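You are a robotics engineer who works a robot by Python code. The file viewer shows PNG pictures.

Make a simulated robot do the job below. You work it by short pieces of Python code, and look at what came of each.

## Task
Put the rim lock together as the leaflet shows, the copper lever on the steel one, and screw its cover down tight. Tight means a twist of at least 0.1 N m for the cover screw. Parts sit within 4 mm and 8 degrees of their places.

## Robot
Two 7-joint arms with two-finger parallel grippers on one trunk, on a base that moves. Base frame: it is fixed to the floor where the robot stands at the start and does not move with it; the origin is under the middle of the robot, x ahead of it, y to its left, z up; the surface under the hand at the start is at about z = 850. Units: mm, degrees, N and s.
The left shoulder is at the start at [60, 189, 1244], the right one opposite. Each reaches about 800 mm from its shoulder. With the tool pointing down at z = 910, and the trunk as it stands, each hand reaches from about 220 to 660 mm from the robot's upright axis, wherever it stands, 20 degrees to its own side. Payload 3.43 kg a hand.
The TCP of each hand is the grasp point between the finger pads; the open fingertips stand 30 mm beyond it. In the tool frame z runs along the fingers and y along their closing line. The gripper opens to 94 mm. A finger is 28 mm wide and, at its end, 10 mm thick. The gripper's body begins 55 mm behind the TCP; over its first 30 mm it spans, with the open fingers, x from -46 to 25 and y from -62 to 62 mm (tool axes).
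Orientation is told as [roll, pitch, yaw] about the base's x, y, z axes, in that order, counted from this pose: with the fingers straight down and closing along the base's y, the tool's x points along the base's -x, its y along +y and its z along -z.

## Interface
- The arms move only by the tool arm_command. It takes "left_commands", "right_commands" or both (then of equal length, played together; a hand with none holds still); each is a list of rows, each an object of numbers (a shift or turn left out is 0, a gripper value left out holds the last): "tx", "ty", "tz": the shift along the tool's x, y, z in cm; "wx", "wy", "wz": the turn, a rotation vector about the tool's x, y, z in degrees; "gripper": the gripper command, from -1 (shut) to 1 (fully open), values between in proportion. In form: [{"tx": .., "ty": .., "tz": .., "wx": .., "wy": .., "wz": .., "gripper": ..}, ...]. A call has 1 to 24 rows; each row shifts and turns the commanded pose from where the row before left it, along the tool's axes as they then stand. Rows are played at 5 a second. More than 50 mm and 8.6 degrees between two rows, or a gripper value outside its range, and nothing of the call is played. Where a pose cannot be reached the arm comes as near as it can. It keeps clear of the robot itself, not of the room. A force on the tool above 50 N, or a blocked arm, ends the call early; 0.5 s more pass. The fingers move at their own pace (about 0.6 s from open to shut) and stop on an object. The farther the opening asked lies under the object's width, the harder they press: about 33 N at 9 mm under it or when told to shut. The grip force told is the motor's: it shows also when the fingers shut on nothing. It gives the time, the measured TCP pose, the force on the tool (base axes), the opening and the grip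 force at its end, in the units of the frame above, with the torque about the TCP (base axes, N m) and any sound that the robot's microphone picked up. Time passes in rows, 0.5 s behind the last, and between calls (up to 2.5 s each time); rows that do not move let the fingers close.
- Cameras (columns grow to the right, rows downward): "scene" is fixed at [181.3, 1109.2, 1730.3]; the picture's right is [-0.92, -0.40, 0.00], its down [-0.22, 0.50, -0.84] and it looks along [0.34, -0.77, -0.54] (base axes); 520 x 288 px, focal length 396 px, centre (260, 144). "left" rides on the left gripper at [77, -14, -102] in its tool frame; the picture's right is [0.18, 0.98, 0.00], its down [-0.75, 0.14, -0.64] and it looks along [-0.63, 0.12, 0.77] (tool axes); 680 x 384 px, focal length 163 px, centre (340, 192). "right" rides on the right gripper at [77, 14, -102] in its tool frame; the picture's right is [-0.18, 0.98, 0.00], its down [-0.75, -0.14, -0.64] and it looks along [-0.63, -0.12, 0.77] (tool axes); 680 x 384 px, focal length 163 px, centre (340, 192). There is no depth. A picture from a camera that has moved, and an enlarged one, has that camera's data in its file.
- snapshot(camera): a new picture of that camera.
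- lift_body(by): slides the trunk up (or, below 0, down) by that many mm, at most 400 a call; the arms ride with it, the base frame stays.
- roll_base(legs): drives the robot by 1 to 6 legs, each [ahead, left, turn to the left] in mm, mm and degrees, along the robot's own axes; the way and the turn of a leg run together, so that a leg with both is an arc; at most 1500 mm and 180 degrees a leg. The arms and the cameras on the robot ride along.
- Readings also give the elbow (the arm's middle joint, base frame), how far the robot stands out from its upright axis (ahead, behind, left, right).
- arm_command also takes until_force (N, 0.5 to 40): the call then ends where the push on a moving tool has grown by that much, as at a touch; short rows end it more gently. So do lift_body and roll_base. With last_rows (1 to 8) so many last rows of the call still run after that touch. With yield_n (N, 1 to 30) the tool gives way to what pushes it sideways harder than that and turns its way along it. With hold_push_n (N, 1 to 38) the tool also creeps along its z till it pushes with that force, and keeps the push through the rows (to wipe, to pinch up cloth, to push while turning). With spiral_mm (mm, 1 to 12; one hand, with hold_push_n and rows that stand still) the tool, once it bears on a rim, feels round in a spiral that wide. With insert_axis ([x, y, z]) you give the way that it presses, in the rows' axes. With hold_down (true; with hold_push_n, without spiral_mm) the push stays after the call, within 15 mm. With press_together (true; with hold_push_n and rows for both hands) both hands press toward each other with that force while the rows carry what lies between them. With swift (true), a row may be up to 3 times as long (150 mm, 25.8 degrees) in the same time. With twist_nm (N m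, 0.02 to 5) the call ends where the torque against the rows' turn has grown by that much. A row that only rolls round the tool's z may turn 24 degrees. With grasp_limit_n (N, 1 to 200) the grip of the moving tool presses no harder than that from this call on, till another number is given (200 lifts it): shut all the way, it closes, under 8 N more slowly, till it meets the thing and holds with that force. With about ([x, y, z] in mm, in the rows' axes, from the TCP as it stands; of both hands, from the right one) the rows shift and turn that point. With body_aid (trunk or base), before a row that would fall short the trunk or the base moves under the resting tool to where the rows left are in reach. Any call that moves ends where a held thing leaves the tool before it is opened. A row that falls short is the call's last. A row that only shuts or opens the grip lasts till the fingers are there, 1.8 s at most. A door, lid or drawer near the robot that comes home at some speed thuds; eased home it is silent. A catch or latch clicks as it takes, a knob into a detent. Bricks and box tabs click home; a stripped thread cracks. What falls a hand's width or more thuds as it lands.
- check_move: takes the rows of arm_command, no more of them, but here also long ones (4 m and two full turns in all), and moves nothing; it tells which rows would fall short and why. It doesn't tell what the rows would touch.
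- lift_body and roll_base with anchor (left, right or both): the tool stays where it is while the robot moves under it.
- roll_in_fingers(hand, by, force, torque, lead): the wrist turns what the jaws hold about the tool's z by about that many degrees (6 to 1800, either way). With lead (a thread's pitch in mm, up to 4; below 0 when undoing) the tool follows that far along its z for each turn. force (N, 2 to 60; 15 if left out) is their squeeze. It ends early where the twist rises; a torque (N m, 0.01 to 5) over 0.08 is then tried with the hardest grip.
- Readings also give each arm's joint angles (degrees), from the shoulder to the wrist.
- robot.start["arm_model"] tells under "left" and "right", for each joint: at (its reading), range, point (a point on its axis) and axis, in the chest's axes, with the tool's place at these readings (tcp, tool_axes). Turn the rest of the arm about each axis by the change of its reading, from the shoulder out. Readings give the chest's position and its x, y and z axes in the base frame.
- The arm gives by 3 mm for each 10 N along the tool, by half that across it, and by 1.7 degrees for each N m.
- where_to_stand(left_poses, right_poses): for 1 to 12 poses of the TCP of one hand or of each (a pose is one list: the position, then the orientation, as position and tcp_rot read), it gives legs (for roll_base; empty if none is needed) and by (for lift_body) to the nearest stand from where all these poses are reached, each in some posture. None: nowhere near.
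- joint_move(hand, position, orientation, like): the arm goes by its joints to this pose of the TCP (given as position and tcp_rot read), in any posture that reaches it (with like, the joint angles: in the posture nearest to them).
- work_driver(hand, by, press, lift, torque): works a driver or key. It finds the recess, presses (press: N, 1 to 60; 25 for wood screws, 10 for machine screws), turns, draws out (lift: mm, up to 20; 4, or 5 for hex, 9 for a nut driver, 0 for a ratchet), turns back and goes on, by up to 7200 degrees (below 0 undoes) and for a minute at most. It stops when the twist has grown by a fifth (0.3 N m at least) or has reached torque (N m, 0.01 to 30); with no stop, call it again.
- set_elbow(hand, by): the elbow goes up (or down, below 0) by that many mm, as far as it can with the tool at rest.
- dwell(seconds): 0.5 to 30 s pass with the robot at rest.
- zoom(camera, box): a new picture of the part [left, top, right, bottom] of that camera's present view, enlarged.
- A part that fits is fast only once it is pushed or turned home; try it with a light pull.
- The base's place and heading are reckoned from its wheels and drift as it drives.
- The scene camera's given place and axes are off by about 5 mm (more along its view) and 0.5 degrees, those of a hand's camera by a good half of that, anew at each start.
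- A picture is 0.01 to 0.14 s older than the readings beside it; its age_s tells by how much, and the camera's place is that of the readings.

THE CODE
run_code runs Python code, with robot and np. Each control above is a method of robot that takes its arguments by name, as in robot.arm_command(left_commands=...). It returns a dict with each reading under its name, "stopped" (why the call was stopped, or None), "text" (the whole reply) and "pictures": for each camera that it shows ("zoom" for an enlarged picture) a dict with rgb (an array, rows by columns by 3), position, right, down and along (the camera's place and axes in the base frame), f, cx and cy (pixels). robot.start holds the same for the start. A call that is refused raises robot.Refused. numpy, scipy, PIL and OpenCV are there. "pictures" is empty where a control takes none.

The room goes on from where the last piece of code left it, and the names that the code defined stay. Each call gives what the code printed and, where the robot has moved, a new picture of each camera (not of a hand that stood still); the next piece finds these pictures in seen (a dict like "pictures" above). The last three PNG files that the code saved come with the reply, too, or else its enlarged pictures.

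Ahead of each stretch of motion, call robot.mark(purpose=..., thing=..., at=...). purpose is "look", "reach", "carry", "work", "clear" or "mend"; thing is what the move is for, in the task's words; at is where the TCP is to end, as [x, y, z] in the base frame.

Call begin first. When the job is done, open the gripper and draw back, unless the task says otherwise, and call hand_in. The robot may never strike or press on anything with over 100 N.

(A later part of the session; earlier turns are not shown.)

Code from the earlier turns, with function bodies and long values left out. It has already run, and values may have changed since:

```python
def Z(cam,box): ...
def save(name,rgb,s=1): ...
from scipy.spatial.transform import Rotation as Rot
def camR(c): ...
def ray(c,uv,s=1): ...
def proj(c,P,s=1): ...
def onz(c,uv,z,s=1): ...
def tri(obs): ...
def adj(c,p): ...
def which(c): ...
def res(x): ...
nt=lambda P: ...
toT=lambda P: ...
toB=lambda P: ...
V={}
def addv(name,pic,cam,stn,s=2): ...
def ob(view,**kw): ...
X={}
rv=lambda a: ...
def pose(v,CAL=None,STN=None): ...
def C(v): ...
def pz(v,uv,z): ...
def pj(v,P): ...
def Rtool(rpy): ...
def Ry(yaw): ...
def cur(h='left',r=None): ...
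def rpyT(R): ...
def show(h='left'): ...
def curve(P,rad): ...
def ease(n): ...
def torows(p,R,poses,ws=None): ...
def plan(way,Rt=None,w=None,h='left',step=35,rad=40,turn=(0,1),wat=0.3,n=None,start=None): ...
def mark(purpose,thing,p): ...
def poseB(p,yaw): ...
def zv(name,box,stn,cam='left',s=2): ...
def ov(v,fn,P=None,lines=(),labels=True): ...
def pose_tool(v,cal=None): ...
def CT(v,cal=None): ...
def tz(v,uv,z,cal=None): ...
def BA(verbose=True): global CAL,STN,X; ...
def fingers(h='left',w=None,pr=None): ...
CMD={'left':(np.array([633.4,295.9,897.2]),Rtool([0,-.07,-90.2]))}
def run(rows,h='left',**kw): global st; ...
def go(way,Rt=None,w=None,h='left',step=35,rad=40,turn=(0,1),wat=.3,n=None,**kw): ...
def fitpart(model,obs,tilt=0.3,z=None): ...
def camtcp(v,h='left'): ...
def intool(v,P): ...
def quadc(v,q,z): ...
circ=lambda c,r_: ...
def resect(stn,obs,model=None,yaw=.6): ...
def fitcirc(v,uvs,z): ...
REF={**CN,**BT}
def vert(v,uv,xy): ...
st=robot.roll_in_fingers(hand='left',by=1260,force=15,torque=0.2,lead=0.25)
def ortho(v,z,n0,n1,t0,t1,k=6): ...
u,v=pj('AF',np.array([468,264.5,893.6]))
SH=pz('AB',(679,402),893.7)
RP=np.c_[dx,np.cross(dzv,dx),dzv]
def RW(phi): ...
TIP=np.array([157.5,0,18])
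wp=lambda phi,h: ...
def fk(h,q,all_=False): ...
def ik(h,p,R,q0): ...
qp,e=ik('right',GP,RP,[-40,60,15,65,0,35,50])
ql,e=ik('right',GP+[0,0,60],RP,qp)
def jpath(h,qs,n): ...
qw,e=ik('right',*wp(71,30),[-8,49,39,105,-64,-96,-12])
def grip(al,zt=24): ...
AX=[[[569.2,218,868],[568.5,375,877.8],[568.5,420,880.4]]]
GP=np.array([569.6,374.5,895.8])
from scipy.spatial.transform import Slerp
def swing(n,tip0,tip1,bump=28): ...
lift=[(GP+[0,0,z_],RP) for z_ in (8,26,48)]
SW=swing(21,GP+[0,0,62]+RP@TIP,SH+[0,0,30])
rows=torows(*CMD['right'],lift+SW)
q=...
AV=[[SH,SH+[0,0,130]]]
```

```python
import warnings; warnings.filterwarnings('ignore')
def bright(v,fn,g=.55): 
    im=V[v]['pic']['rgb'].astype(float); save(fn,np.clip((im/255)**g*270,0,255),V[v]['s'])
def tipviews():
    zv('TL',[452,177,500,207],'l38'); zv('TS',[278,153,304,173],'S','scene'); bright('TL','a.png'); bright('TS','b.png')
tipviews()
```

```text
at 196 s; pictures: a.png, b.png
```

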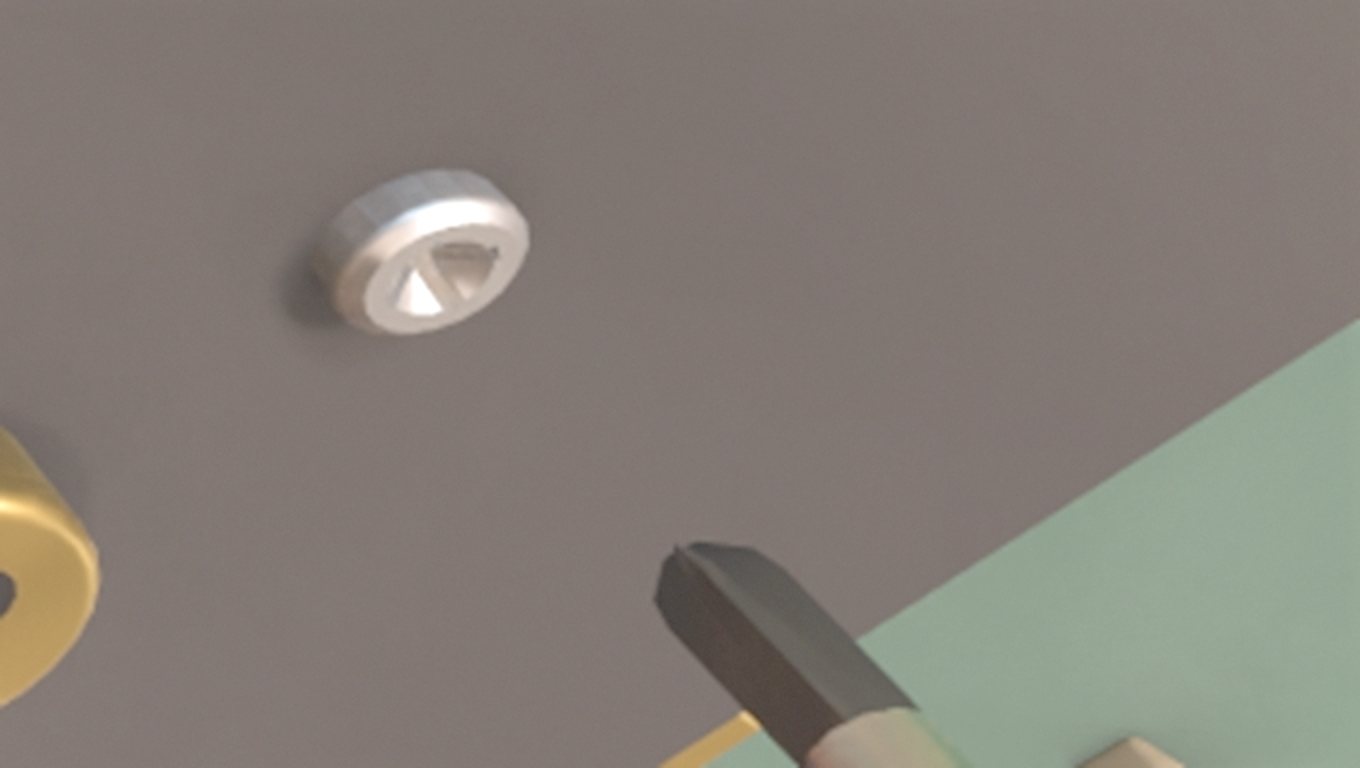

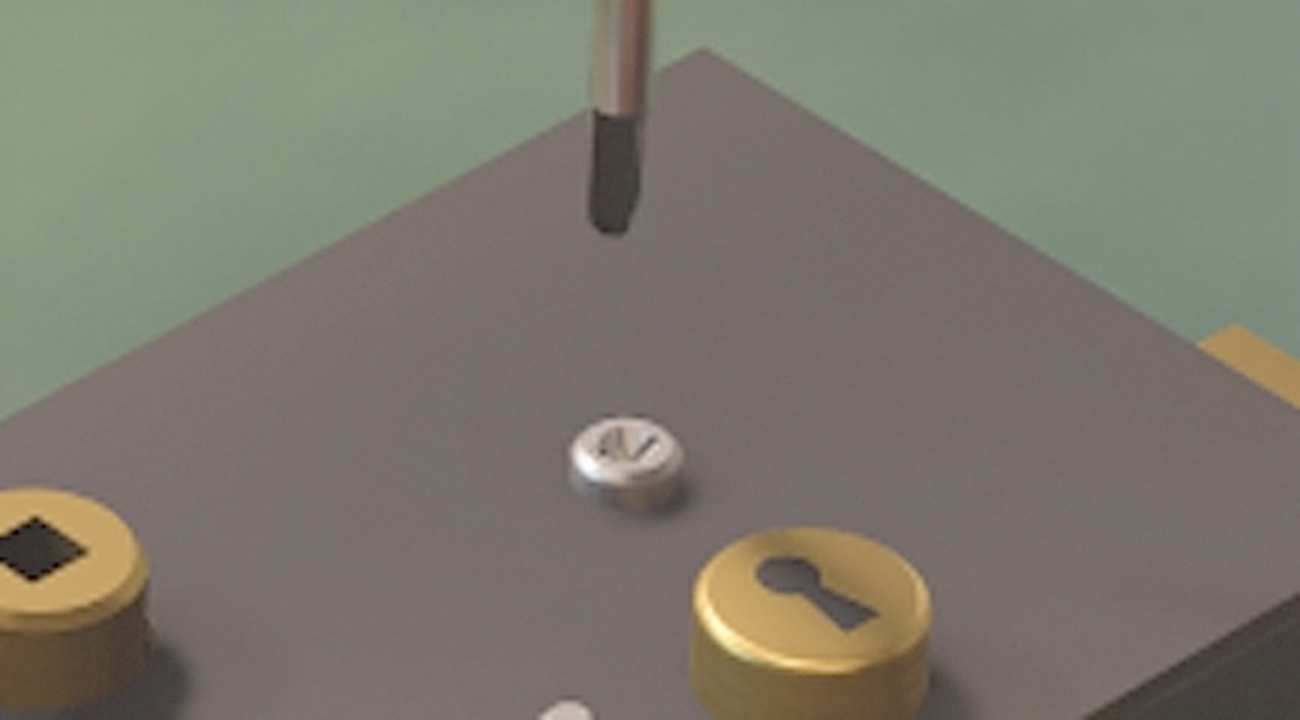

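```python
def tipat(sl,ss,tl_,ts):
    return tri([(C('TL'),np.array(tl_)-sl+pj('TL',SH),2),(C('TS'),np.array(ts)-ss+pj('TS',SH),2.5)])
T,e=tipat((444,279),(628,444),(690,558),(611,227)); T2,e2=tipat((444,279),(628,444),(864,736),(618,108)); print(T-SH,e,T2-SH,e2)
print(tri([(C('BC1'),(600,688),2),(C('BC2'),(615,268),2.5)])[0]-SH)
d=(T+T2)/2-SH; d[2]=T[2]-SH[2]
pm,Rm=cur('right'); print('tip in tool',CMD['right'][1].T@(T-pm))
if np.abs(d[:2]).max()<6 and 22<d[2]<36:
    p=CMD['right'][0]-d+[0,0,3]
    mark('carry','screwdriver',p-[0,0,6])
    go([p+[0,0,8],p],h='right',step=8,rad=5)
    tipviews()
```

```text
[-0.29  4.21 28.25] [0.05 0.05] [-0.28  3.99 42.44] [0.27 0.27]
[ -0.9    3.43 128.02]
tip in tool [158.05   0.2   20.52]
right T pos [ 461.45  244.56 1056.  ] rpy [-98.5 -89.9 169.3] w 32.4 gf 32.8 F [-0.75  0.42 -2.1 ] M [-0.    0.01 -0.01] stopped None q [-7.4, 16.5, 90.4, 68.4, -63.9, -88.0, 4.0]
    right joints allow a turn about the tool's z of: [180.0, -170.0]
    cmd [ 462.18  243.67 1055.95] [ 71. -90.   0.] meas-cmd [-0.73  0.89  0.05] cam-cmd [-0.73  0.89  0.05]
at 197 s; pictures: scene, right, a.png, b.png
```

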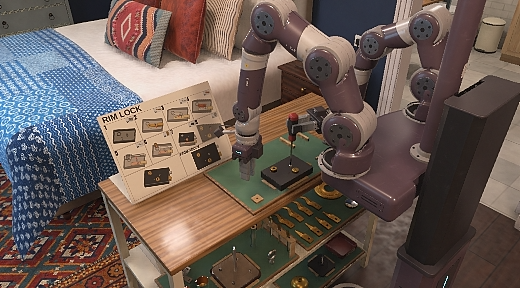

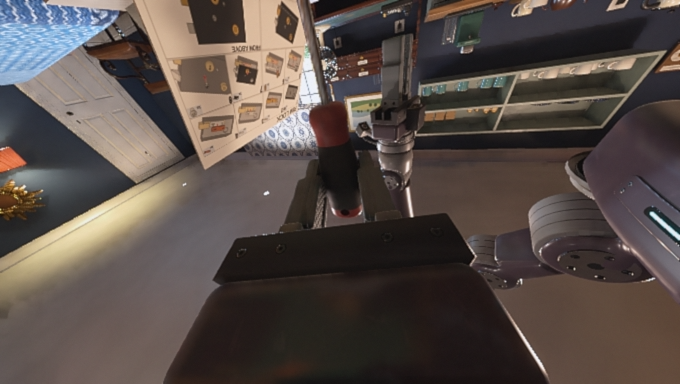

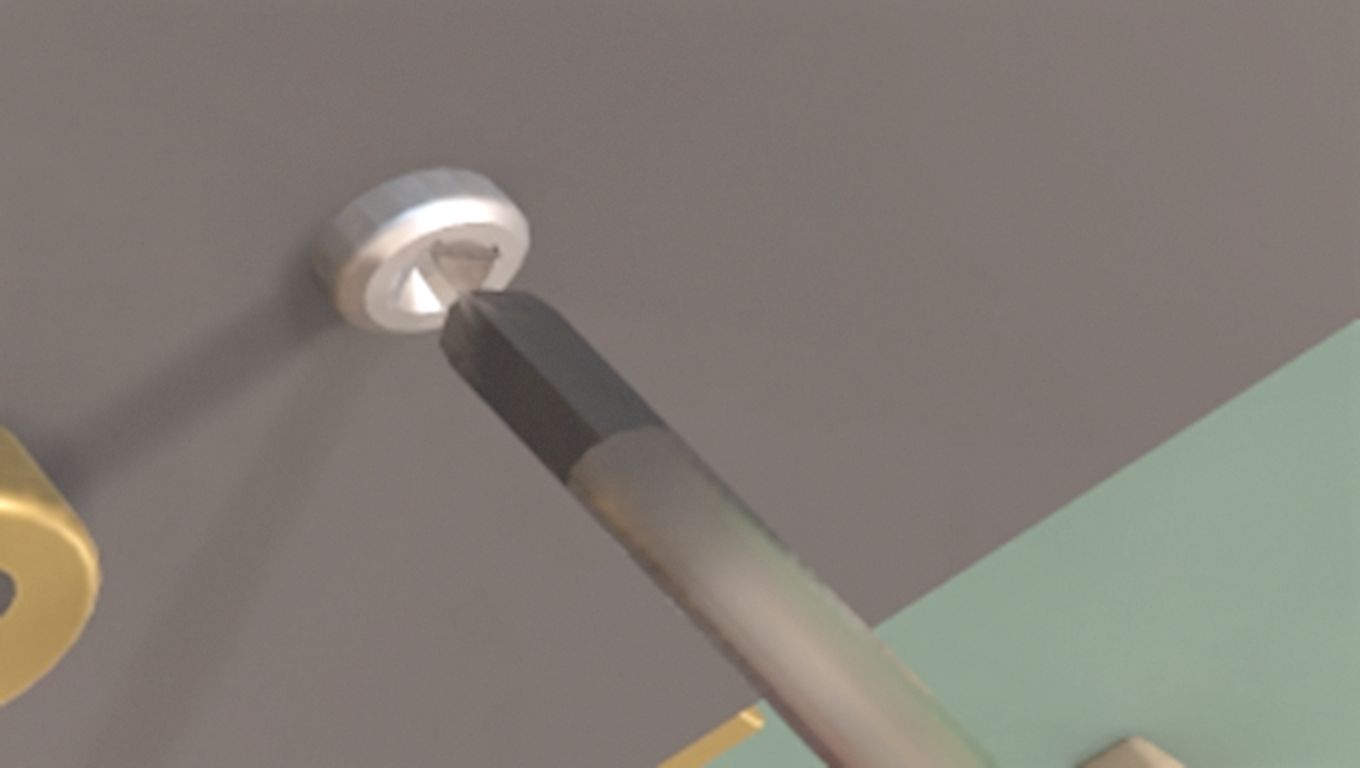

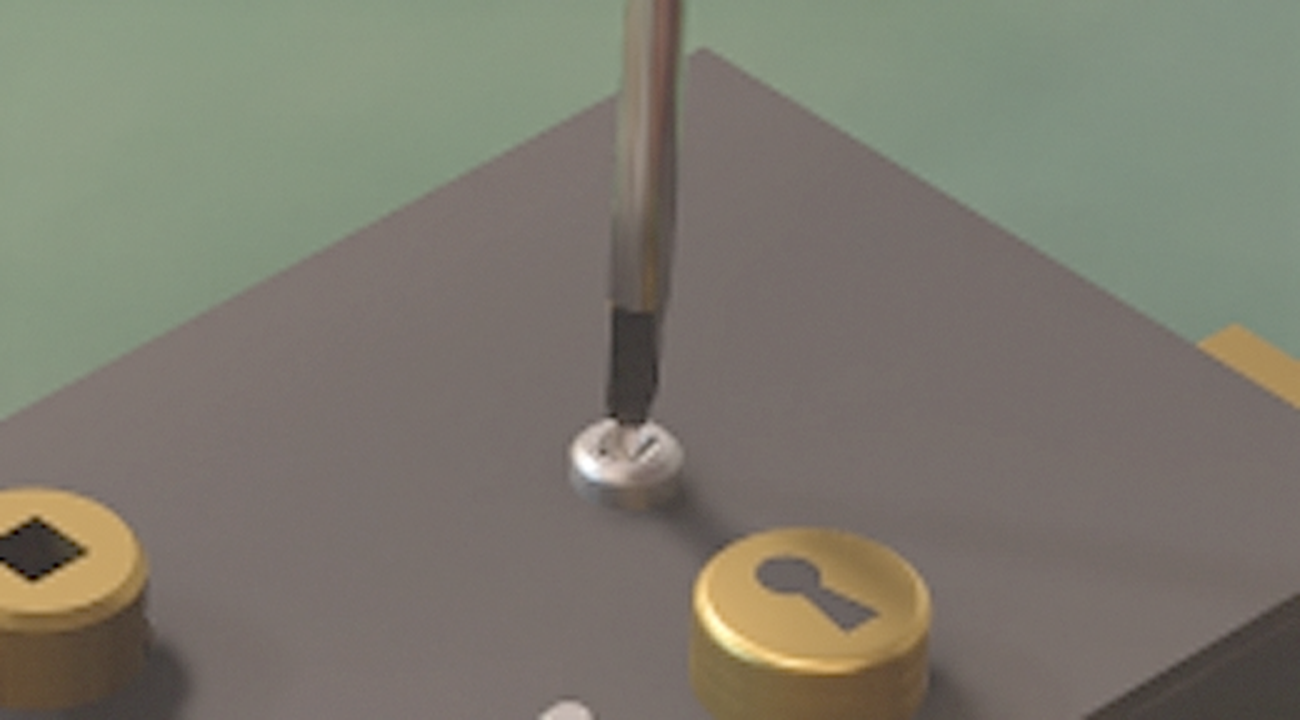

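```python
T,e=tipat((444,279),(628,444),(474,306),(630,420)); T2,e2=tipat((444,279),(628,444),(619,457),(637,303)); print(T-SH,T2-SH)
d=(T+T2)/2-SH; p=CMD['right'][0]-[d[0],d[1],0]
mark('work','cover screw',p-[0,0,6])
go([p-[0,0,1],p-[0,0,9]],h='right',step=1.5,rad=.5,until_force=8)
tipviews()
```

```text
[ 0.12 -0.23  2.72] [ 0.04 -0.32 16.92]
right T pos [ 460.94  246.09 1051.1 ] rpy [-134.5  -89.6 -154.8] w 32.4 gf 33.0 F [ 0.55  0.48 -1.6 ] M [ 0.09 -0.09 -0.03] stopped stopped in row 8 (right hand): the force on the tool changed by as much as was asked; the commanded pose now lies on the row's line, as far along as the tool got q [-7.4, 17.7, 90.5, 67.5, -63.8, -88.4, 3.6]
    right joints allow a turn about the tool's z of: [180.0, -170.0]
    stopped in row 8 (right hand): the force on the tool changed by as much as was asked; the commanded pose now lies on the row's line, as far along as the tool got
    cmd [ 462.1   243.95 1046.95] [ 71. -90.   0.] meas-cmd [-1.15  2.14  4.15] cam-cmd [-1.15  2.14  4.15]
at 199 s; pictures: scene, right, a.png, b.png
```

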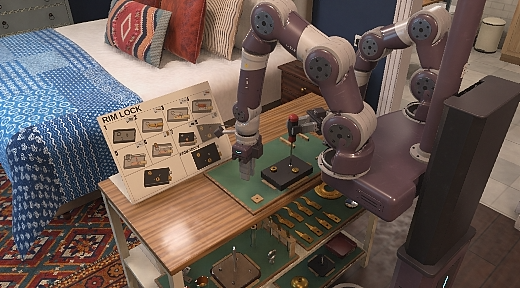

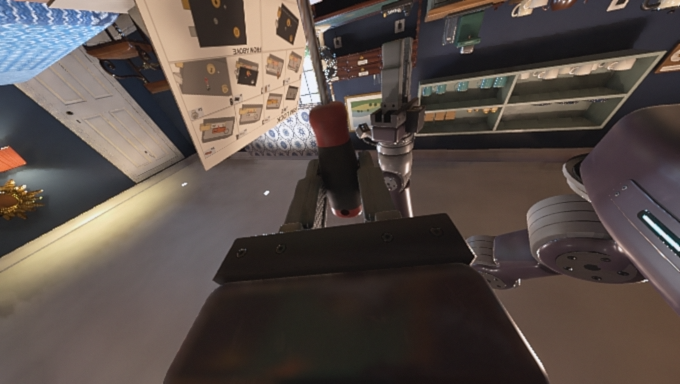

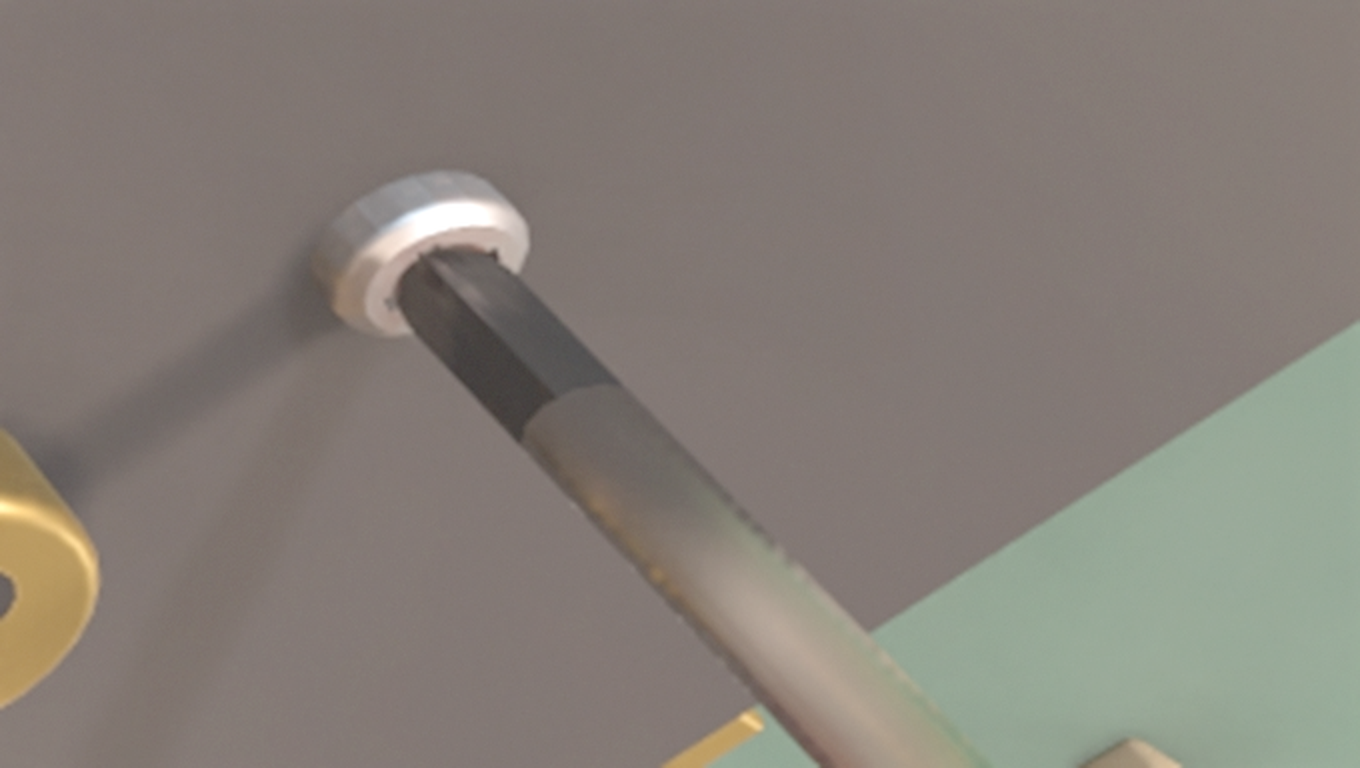

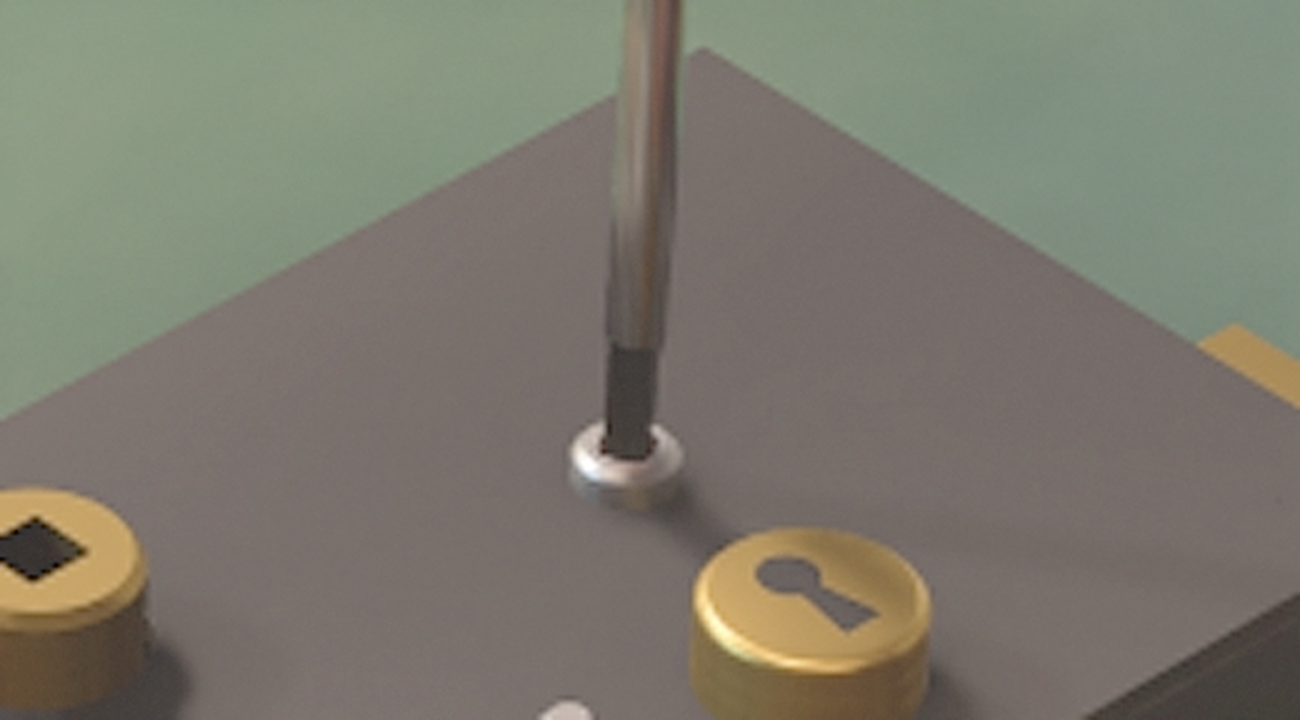

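```python
CMD['right']=(np.array([p[0],p[1],1050.8]),CMD['right'][1])
mark('work','cover screw',SH+[0,0,-3]-RW(45)@np.array([158,0,20]))
run([dict(tx=.08),dict(tx=.08)],'right')
fz=st['right_force'][2]+1.7; print('press',fz)
if 6<fz<20:
    st=robot.arm_command(right_commands=[dict(wx=1.5,tx=.001) for _ in range(20)],about=[158,0.2,20],twist_nm=0.25); show('right')
    z_=cur('right')[1][:,2]; print('phi',np.degrees(np.arctan2(z_[1],z_[0])))
tipviews(); zv('BD3',[230,0,450,230],'r6','right'); ov('BD3','c.png',P={})
```

```text
right T pos [ 461.3   246.26 1051.  ] rpy [-143.9  -89.9 -145.3] w 32.4 gf 32.2 F [ 0.21 -0.68  6.5 ] M [ 0.06  0.05 -0.01] stopped None q [-7.4, 20.5, 87.1, 69.6, -63.8, -89.0, 2.3]
    right joints allow a turn about the tool's z of: [180.0, -170.0]
    cmd [ 462.1   243.95 1049.2 ] [ 71. -90.   0.] meas-cmd [-0.79  2.31  1.8 ] cam-cmd [-0.79  2.31  1.8 ]
press 8.2
right T pos [ 456.63  249.36 1049.  ] rpy [-43.4 -89.7  96.7] w 32.4 gf 33.0 F [ 0.21 -0.45  0.2 ] M [-0.04  0.04  0.03] stopped stopped in row 13 (right hand): the torque grew by the amount asked; the commanded pose is now the measured one q [-19.4, 20.8, 85.2, 82.9, -34.6, -97.2, -5.2]
    right joints allow a turn about the tool's z of: [180.0, -170.0]
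    stopped in row 13 (right hand): the torque grew by the amount asked; the commanded pose is now the measured one
phi 53.299607911287225
at 203 s; pictures: scene, right, a.png, b.png, c.png
```

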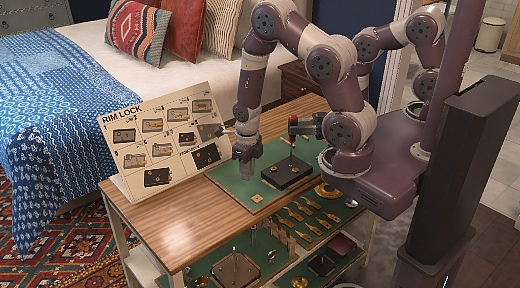

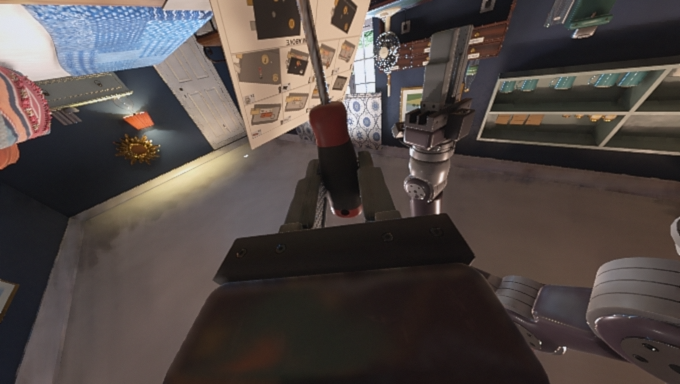

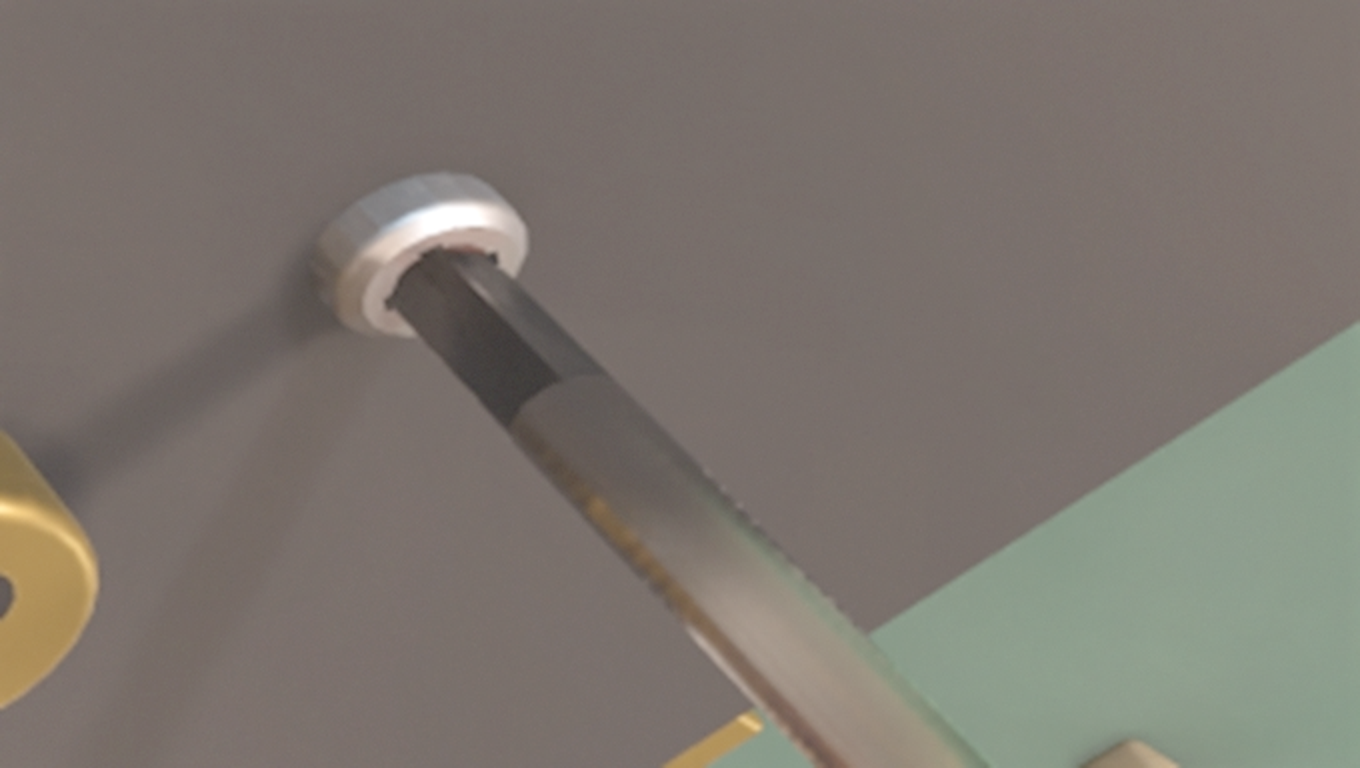

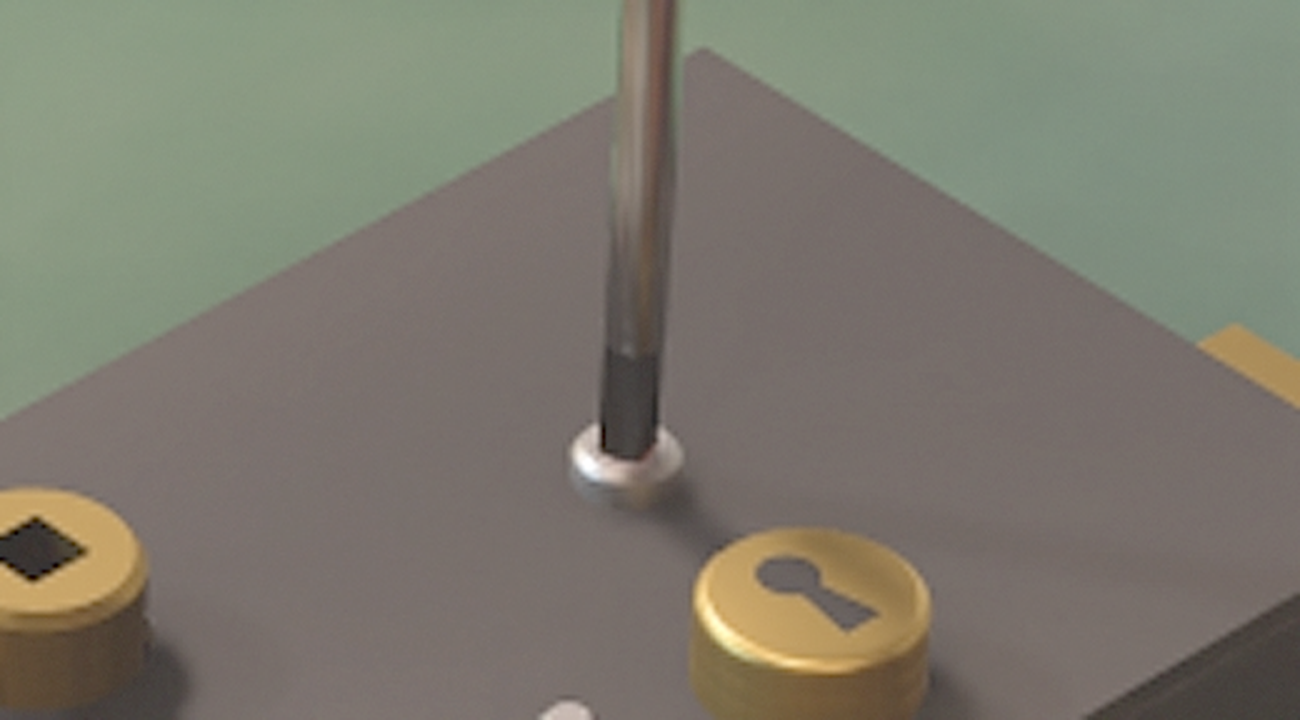

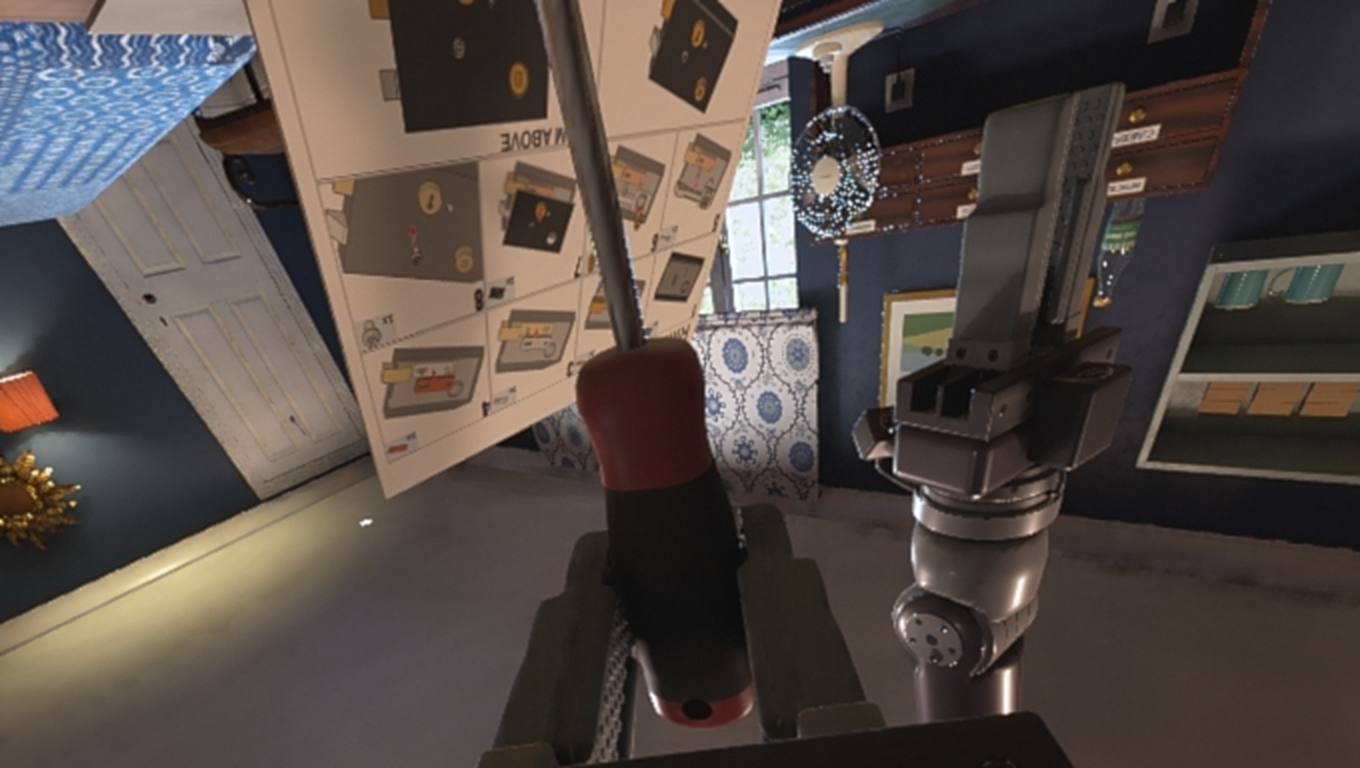

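```python
CMD['right']=cur('right'); p=CMD['right'][0]
mark('carry','screwdriver',GP)
go([p+[0,0,32]],h='right',step=9)
zv('AC',[u-16,v-10,u+16,v+10],'l38') if np.isscalar(u) else zv('AC',[450.8,175.7,482.8,195.7],'l38')
a=np.array(ortho('AB',893.7,459,477,256,274,35)); b=np.array(ortho('AC',893.7,459,477,256,274,35)); save('a.png',np.hstack([a,b])); bright('AC','b.png')
```

```text
right T pos [ 456.04  248.75 1082.1 ] rpy [-55.5 -89.6 108.8] w 32.4 gf 33.4 F [-0.1  -0.27 -0.1 ] M [ 0.   -0.01  0.01] stopped None q [-19.4, 12.7, 83.3, 90.7, -34.5, -95.4, -4.2]
    right joints allow a turn about the tool's z of: [180.0, -170.0]
    cmd [ 456.63  249.36 1081.  ] [-43.4 -89.7  96.7] meas-cmd [-0.6  -0.61  1.1 ] cam-cmd [-0.6  -0.61  1.1 ]
at 205 s; pictures: scene, right, a.png, b.png
```

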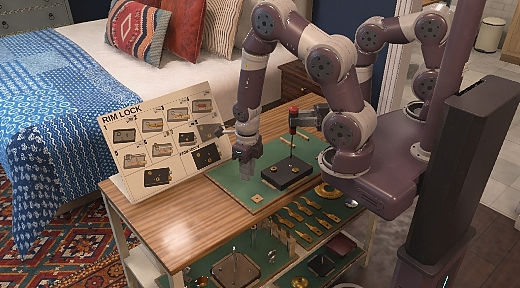

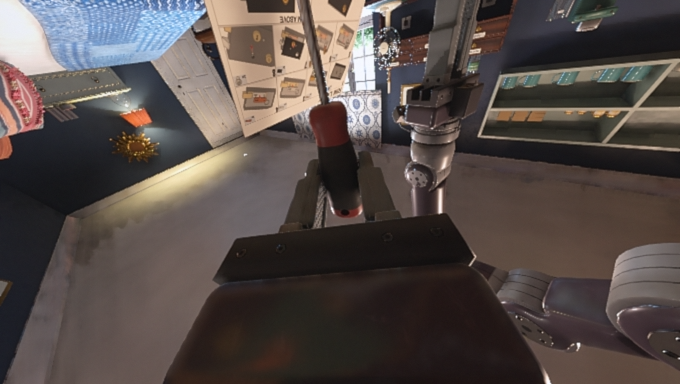

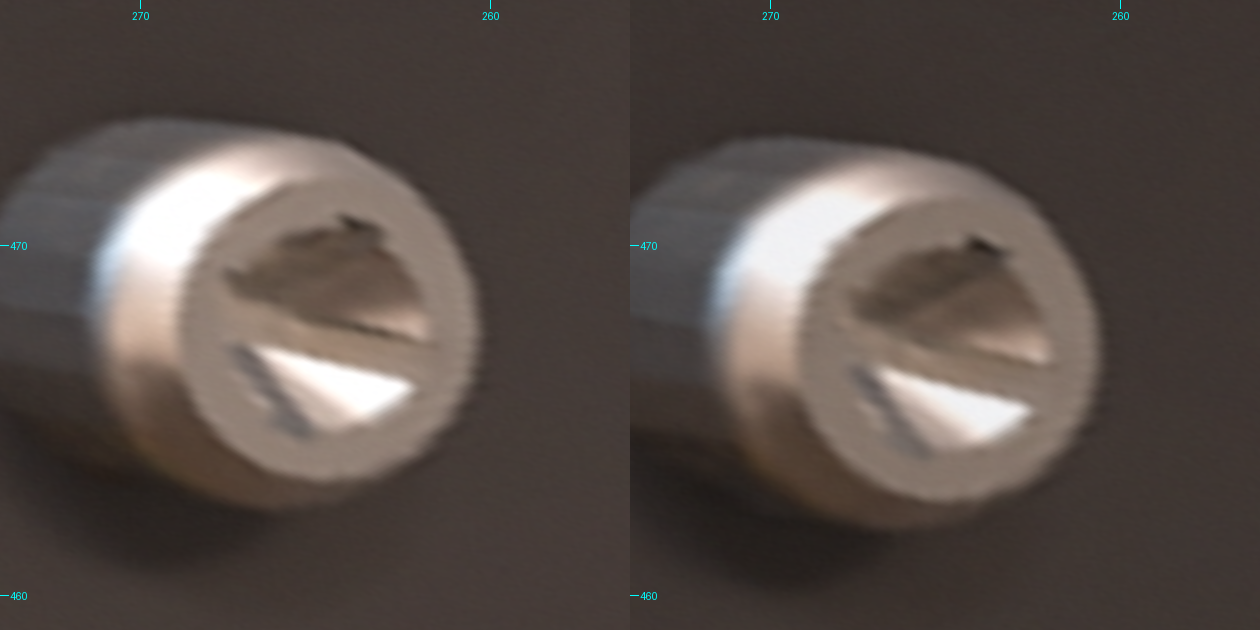

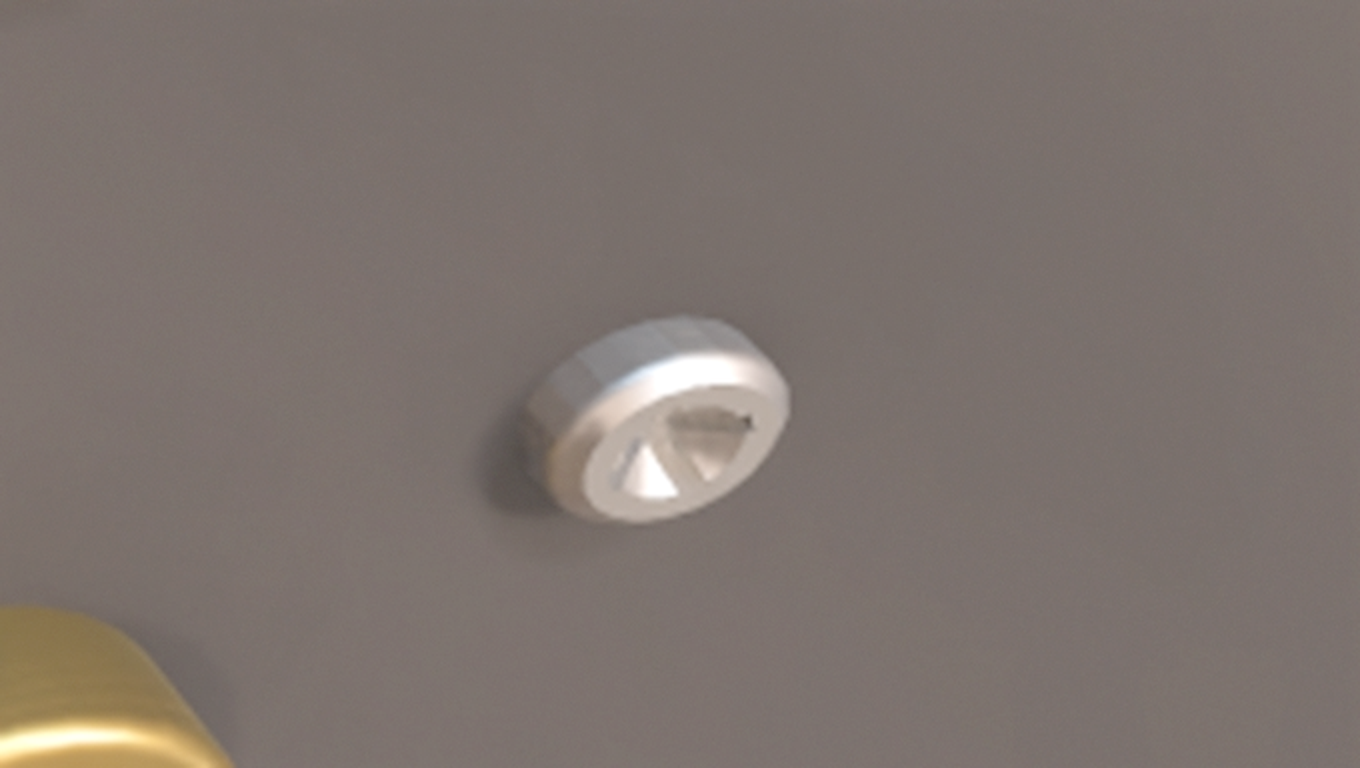

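```python
p0,R0_=CMD['right']; qn=np.array(st['right_joint angles'])
J=[R0_]+[B for a,B in jpath('right',[qn,ql],40)]; J[-1]=RP
rr=Rot.from_matrix(J); s=np.r_[0,np.cumsum((rr[:-1].inv()*rr[1:]).magnitude())]; sl=Slerp(s/s[-1],rr); print(np.degrees(s[-1]))
t0_=p0+R0_@TIP; t1_=GP+[0,0,60]+RP@TIP; poses=[]
for w_ in np.clip(ease(20),0,1):
    B=sl(w_).as_matrix(); tp=t0_+(t1_-t0_)*w_+np.array([45,-25,28])*np.sin(np.pi*w_); poses.append((tp-B@TIP,B))
poses+=[(GP+[0,0,z_],RP) for z_ in (48,31,17,10)]
rows=torows(p0,R0_,poses); ck=robot.check_move(right_commands=rows)['text']; print(ck,[ (a.round()).tolist() for a,B in poses])
if ck.startswith('every'):
    mark('carry','screwdriver',GP)
    run(rows,'right')
    if not st['stopped']:
        go([GP-[0,0,4]],h='right',step=2.5,until_force=4)
zv('BE1',[230,0,450,230],'r7','right'); zv('BE2',[420,10,570,150],'l38'); zv('BE3',[215,133,302,188],'S','scene')
ov('BE1','a.png',P={}); ov('BE2','b.png',P={},lines=AX); ov('BE3','c.png',P={},lines=AX)
```

```text
102.8806801561479
right hand would fall short: row 14, 15, 16, 17, 18, 19 (row 14: the arm can't take that pose from this posture; short by 11.0 mm and 4.0 degrees; another posture of the arm reaches the last pose; with body_aid the robot looks for a place from which the rows are in reach) [[460.0, 252.0, 1083.0], [467.0, 257.0, 1086.0], [479.0, 266.0, 1090.0], [492.0, 275.0, 1093.0], [505.0, 285.0, 1093.0], [518.0, 294.0, 1091.0], [530.0, 303.0, 1088.0], [542.0, 312.0, 1082.0], [553.0, 321.0, 1074.0], [563.0, 329.0, 1064.0], [572.0, 337.0, 1053.0], [579.0, 344.0, 1041.0], [584.0, 350.0, 1027.0], [587.0, 356.0, 1013.0], [588.0, 361.0, 999.0], [586.0, 365.0, 986.0], [581.0, 369.0, 974.0], [576.0, 372.0, 964.0], [572.0, 374.0, 958.0], [570.0, 374.0, 956.0], [570.0, 374.0, 944.0],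 [570.0, 374.0, 927.0], [570.0, 374.0, 913.0], [570.0, 374.0, 906.0]]
at 205 s; pictures: scene, a.png, b.png, c.png
```

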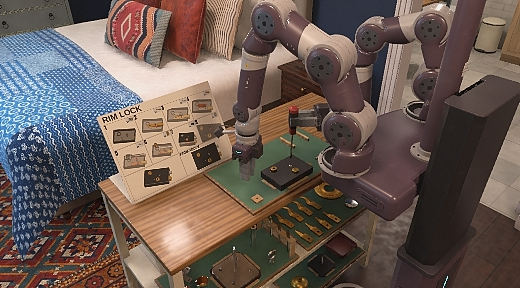

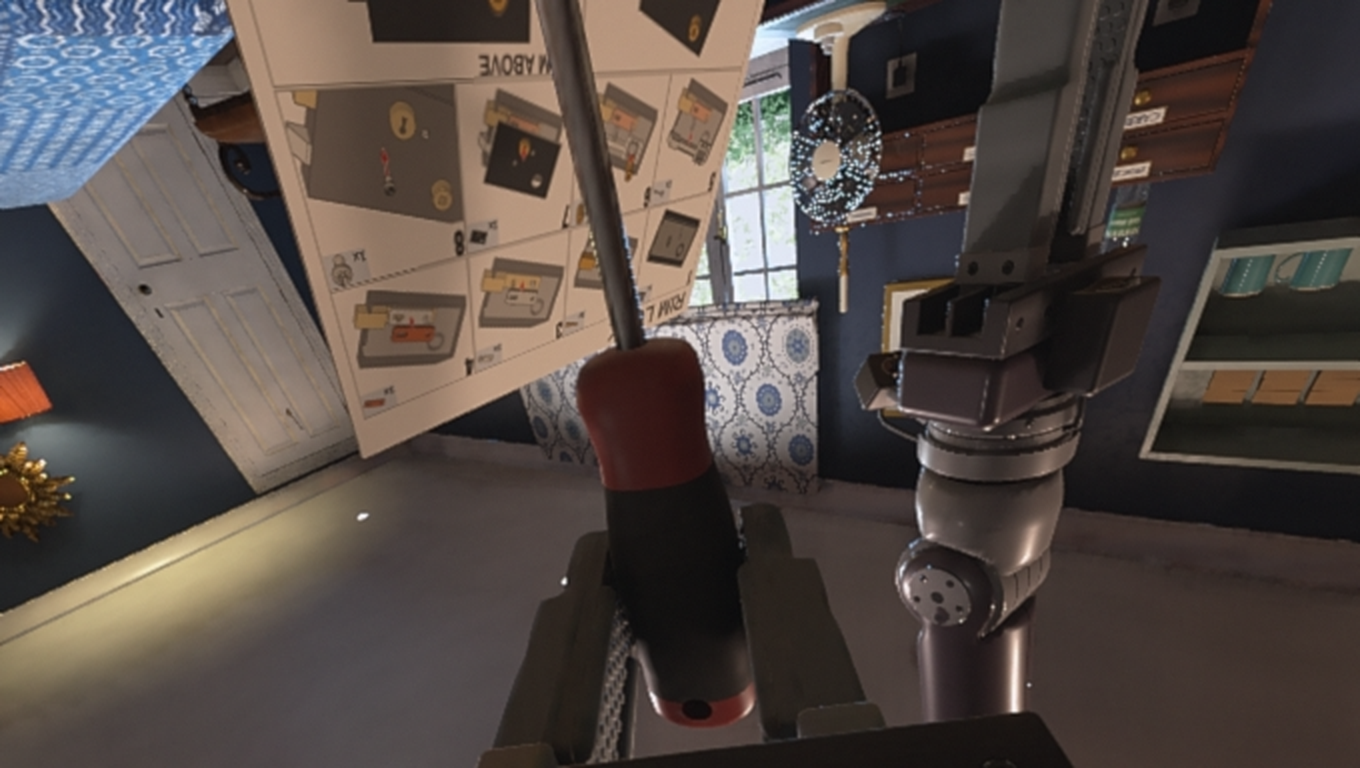

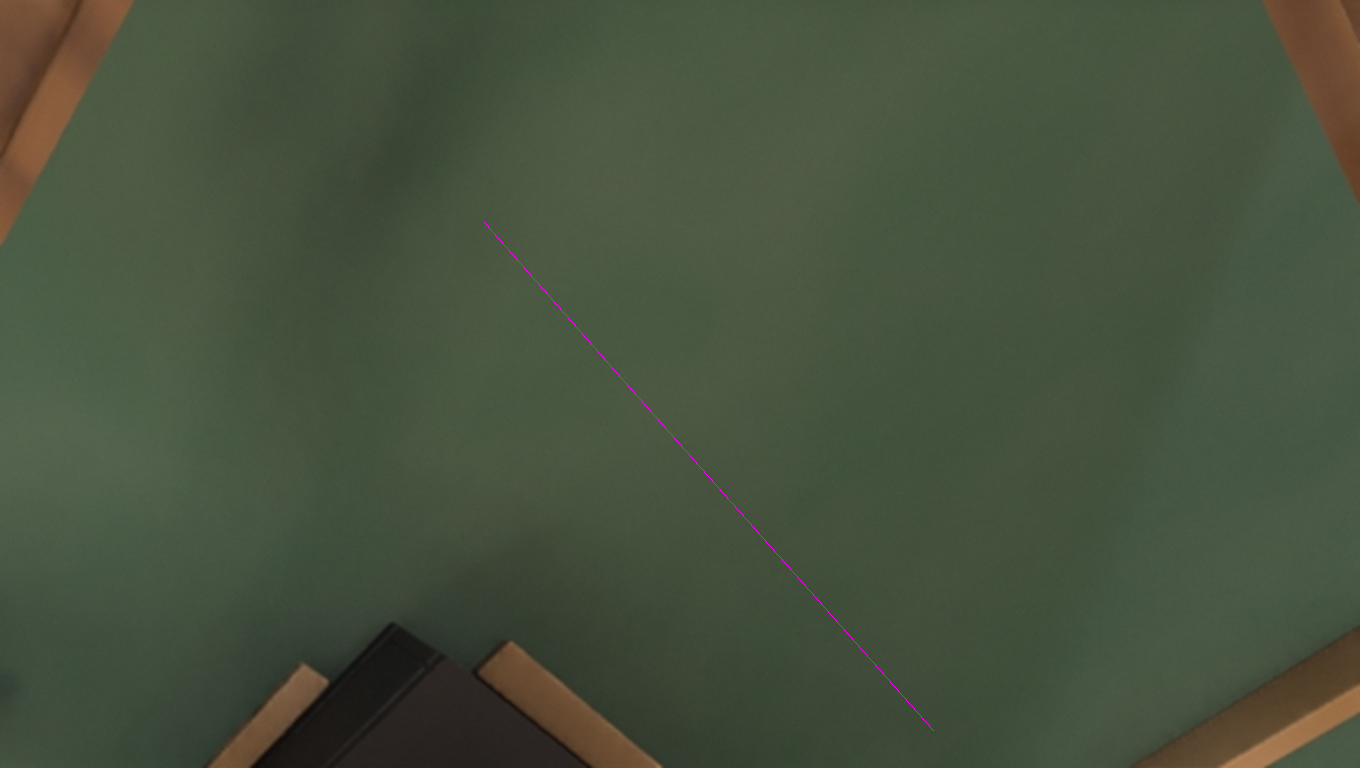

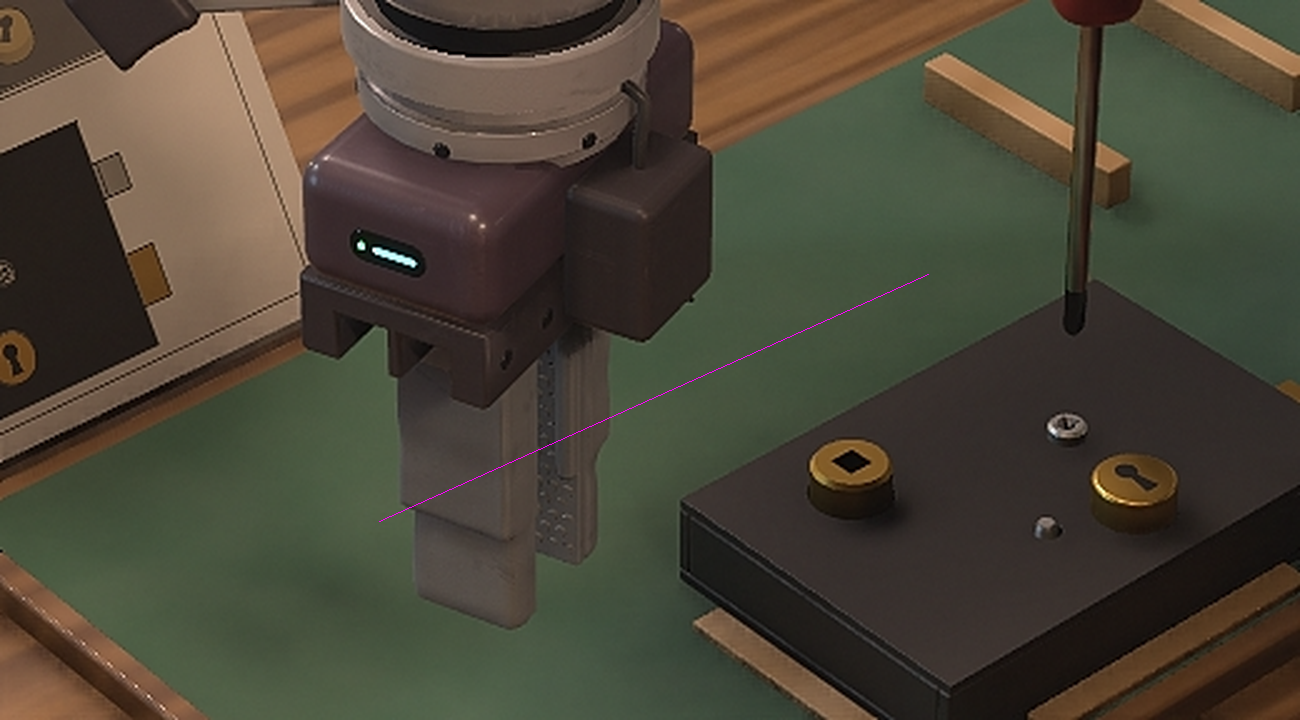

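```python
S_=fk('right',qn,True)[2][1]
def back(b):
    poses=[]
    for w_ in np.clip(ease(20),0,1):
        B=sl(w_).as_matrix(); tp=t0_+(t1_-t0_)*w_+np.array(b)*np.sin(np.pi*w_); poses.append((tp-B@TIP,B))
    return poses+[(GP+[0,0,z_],RP) for z_ in (48,31,17,10)]
def oop(a,B):
    w_=a-205*B[:,2]-S_; n_=np.array([-w_[1],w_[0],0]); return round(float(np.degrees(np.arcsin(B[:,2]@n_/np.linalg.norm(n_)))),1)
for b in ([45,-25,28],[30,-15,28],[15,-5,28],[0,0,28],[-10,10,28],[0,0,45],[-20,-20,35],[20,20,28]):
    P_=back(b); print(b,[oop(*x) for x in P_[9:19]],robot.check_move(right_commands=torows(p0,R0_,P_))['text'][:160])
```

```text
[45, -25, 28] [3.2, 0.5, -1.6, -2.8, -3.3, -3.0, -2.1, -0.7, 0.9, 2.1] right hand would fall short: row 14, 15, 16, 17, 18, 19 (row 14: the arm can't take that pose from this posture; short by 11.0 mm and 4.0 degrees; another postu
[30, -15, 28] [1.2, -1.2, -3.0, -3.9, -4.0, -3.5, -2.4, -0.8, 0.9, 2.0] right hand would fall short: row 14, 15, 16, 17, 18, 19 (row 14: the arm can't take that pose from this posture; short by 6.0 mm and 2.0 degrees; another postur
[15, -5, 28] [-0.9, -3.0, -4.4, -5.0, -4.8, -4.0, -2.6, -0.9, 0.8, 2.0] right hand would fall short: row 14, 15, 16, 17, 18, 19 (row 14: the arm can't take that pose from this posture; short by 6.0 mm and 2.0 degrees; another postur
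[0, 0, 28] [-2.6, -4.5, -5.6, -5.8, -5.4, -4.4, -2.8, -1.0, 0.8, 2.0] right hand would fall short: row 14, 15, 16, 17, 18, 19 (row 14: the arm can't take that pose from this posture; short by 5.0 mm and 2.0 degrees; another postur
[-10, 10, 28] [-4.4, -6.0, -6.8, -6.7, -6.0, -4.8, -3.1, -1.1, 0.8, 2.0] right hand would fall short: row 14, 15, 16, 17, 18, 19 (row 14: the arm can't take that pose from this posture; short by 4.0 mm and 1.0 degrees; another postur
[0, 0, 45] [-2.6, -4.5, -5.6, -5.8, -5.4, -4.4, -2.8, -1.0, 0.8, 2.0] right hand would fall short: row 14, 15, 16, 17, 18, 19 (row 14: the arm can't take that pose from this posture; short by 5.0 mm and 2.0 degrees; another postur
[-20, -20, 35] [-2.5, -4.4, -5.5, -5.8, -5.4, -4.3, -2.8, -1.0, 0.8, 2.0] right hand would fall short: row 15, 16, 17, 18, 19 (row 15: the arm can't take that pose from this posture; short by 15.0 mm and 5.0 degrees; another posture o
[20, 20, 28] [-2.8, -4.5, -5.6, -5.9, -5.4, -4.4, -2.9, -1.0, 0.8, 2.0] right hand would fall short: row 14, 15, 16, 17, 18, 19 (row 14: the arm can't take that pose from this posture; short by 11.0 mm and 4.0 degrees; another postu
at 205 s; pictures: scene
```

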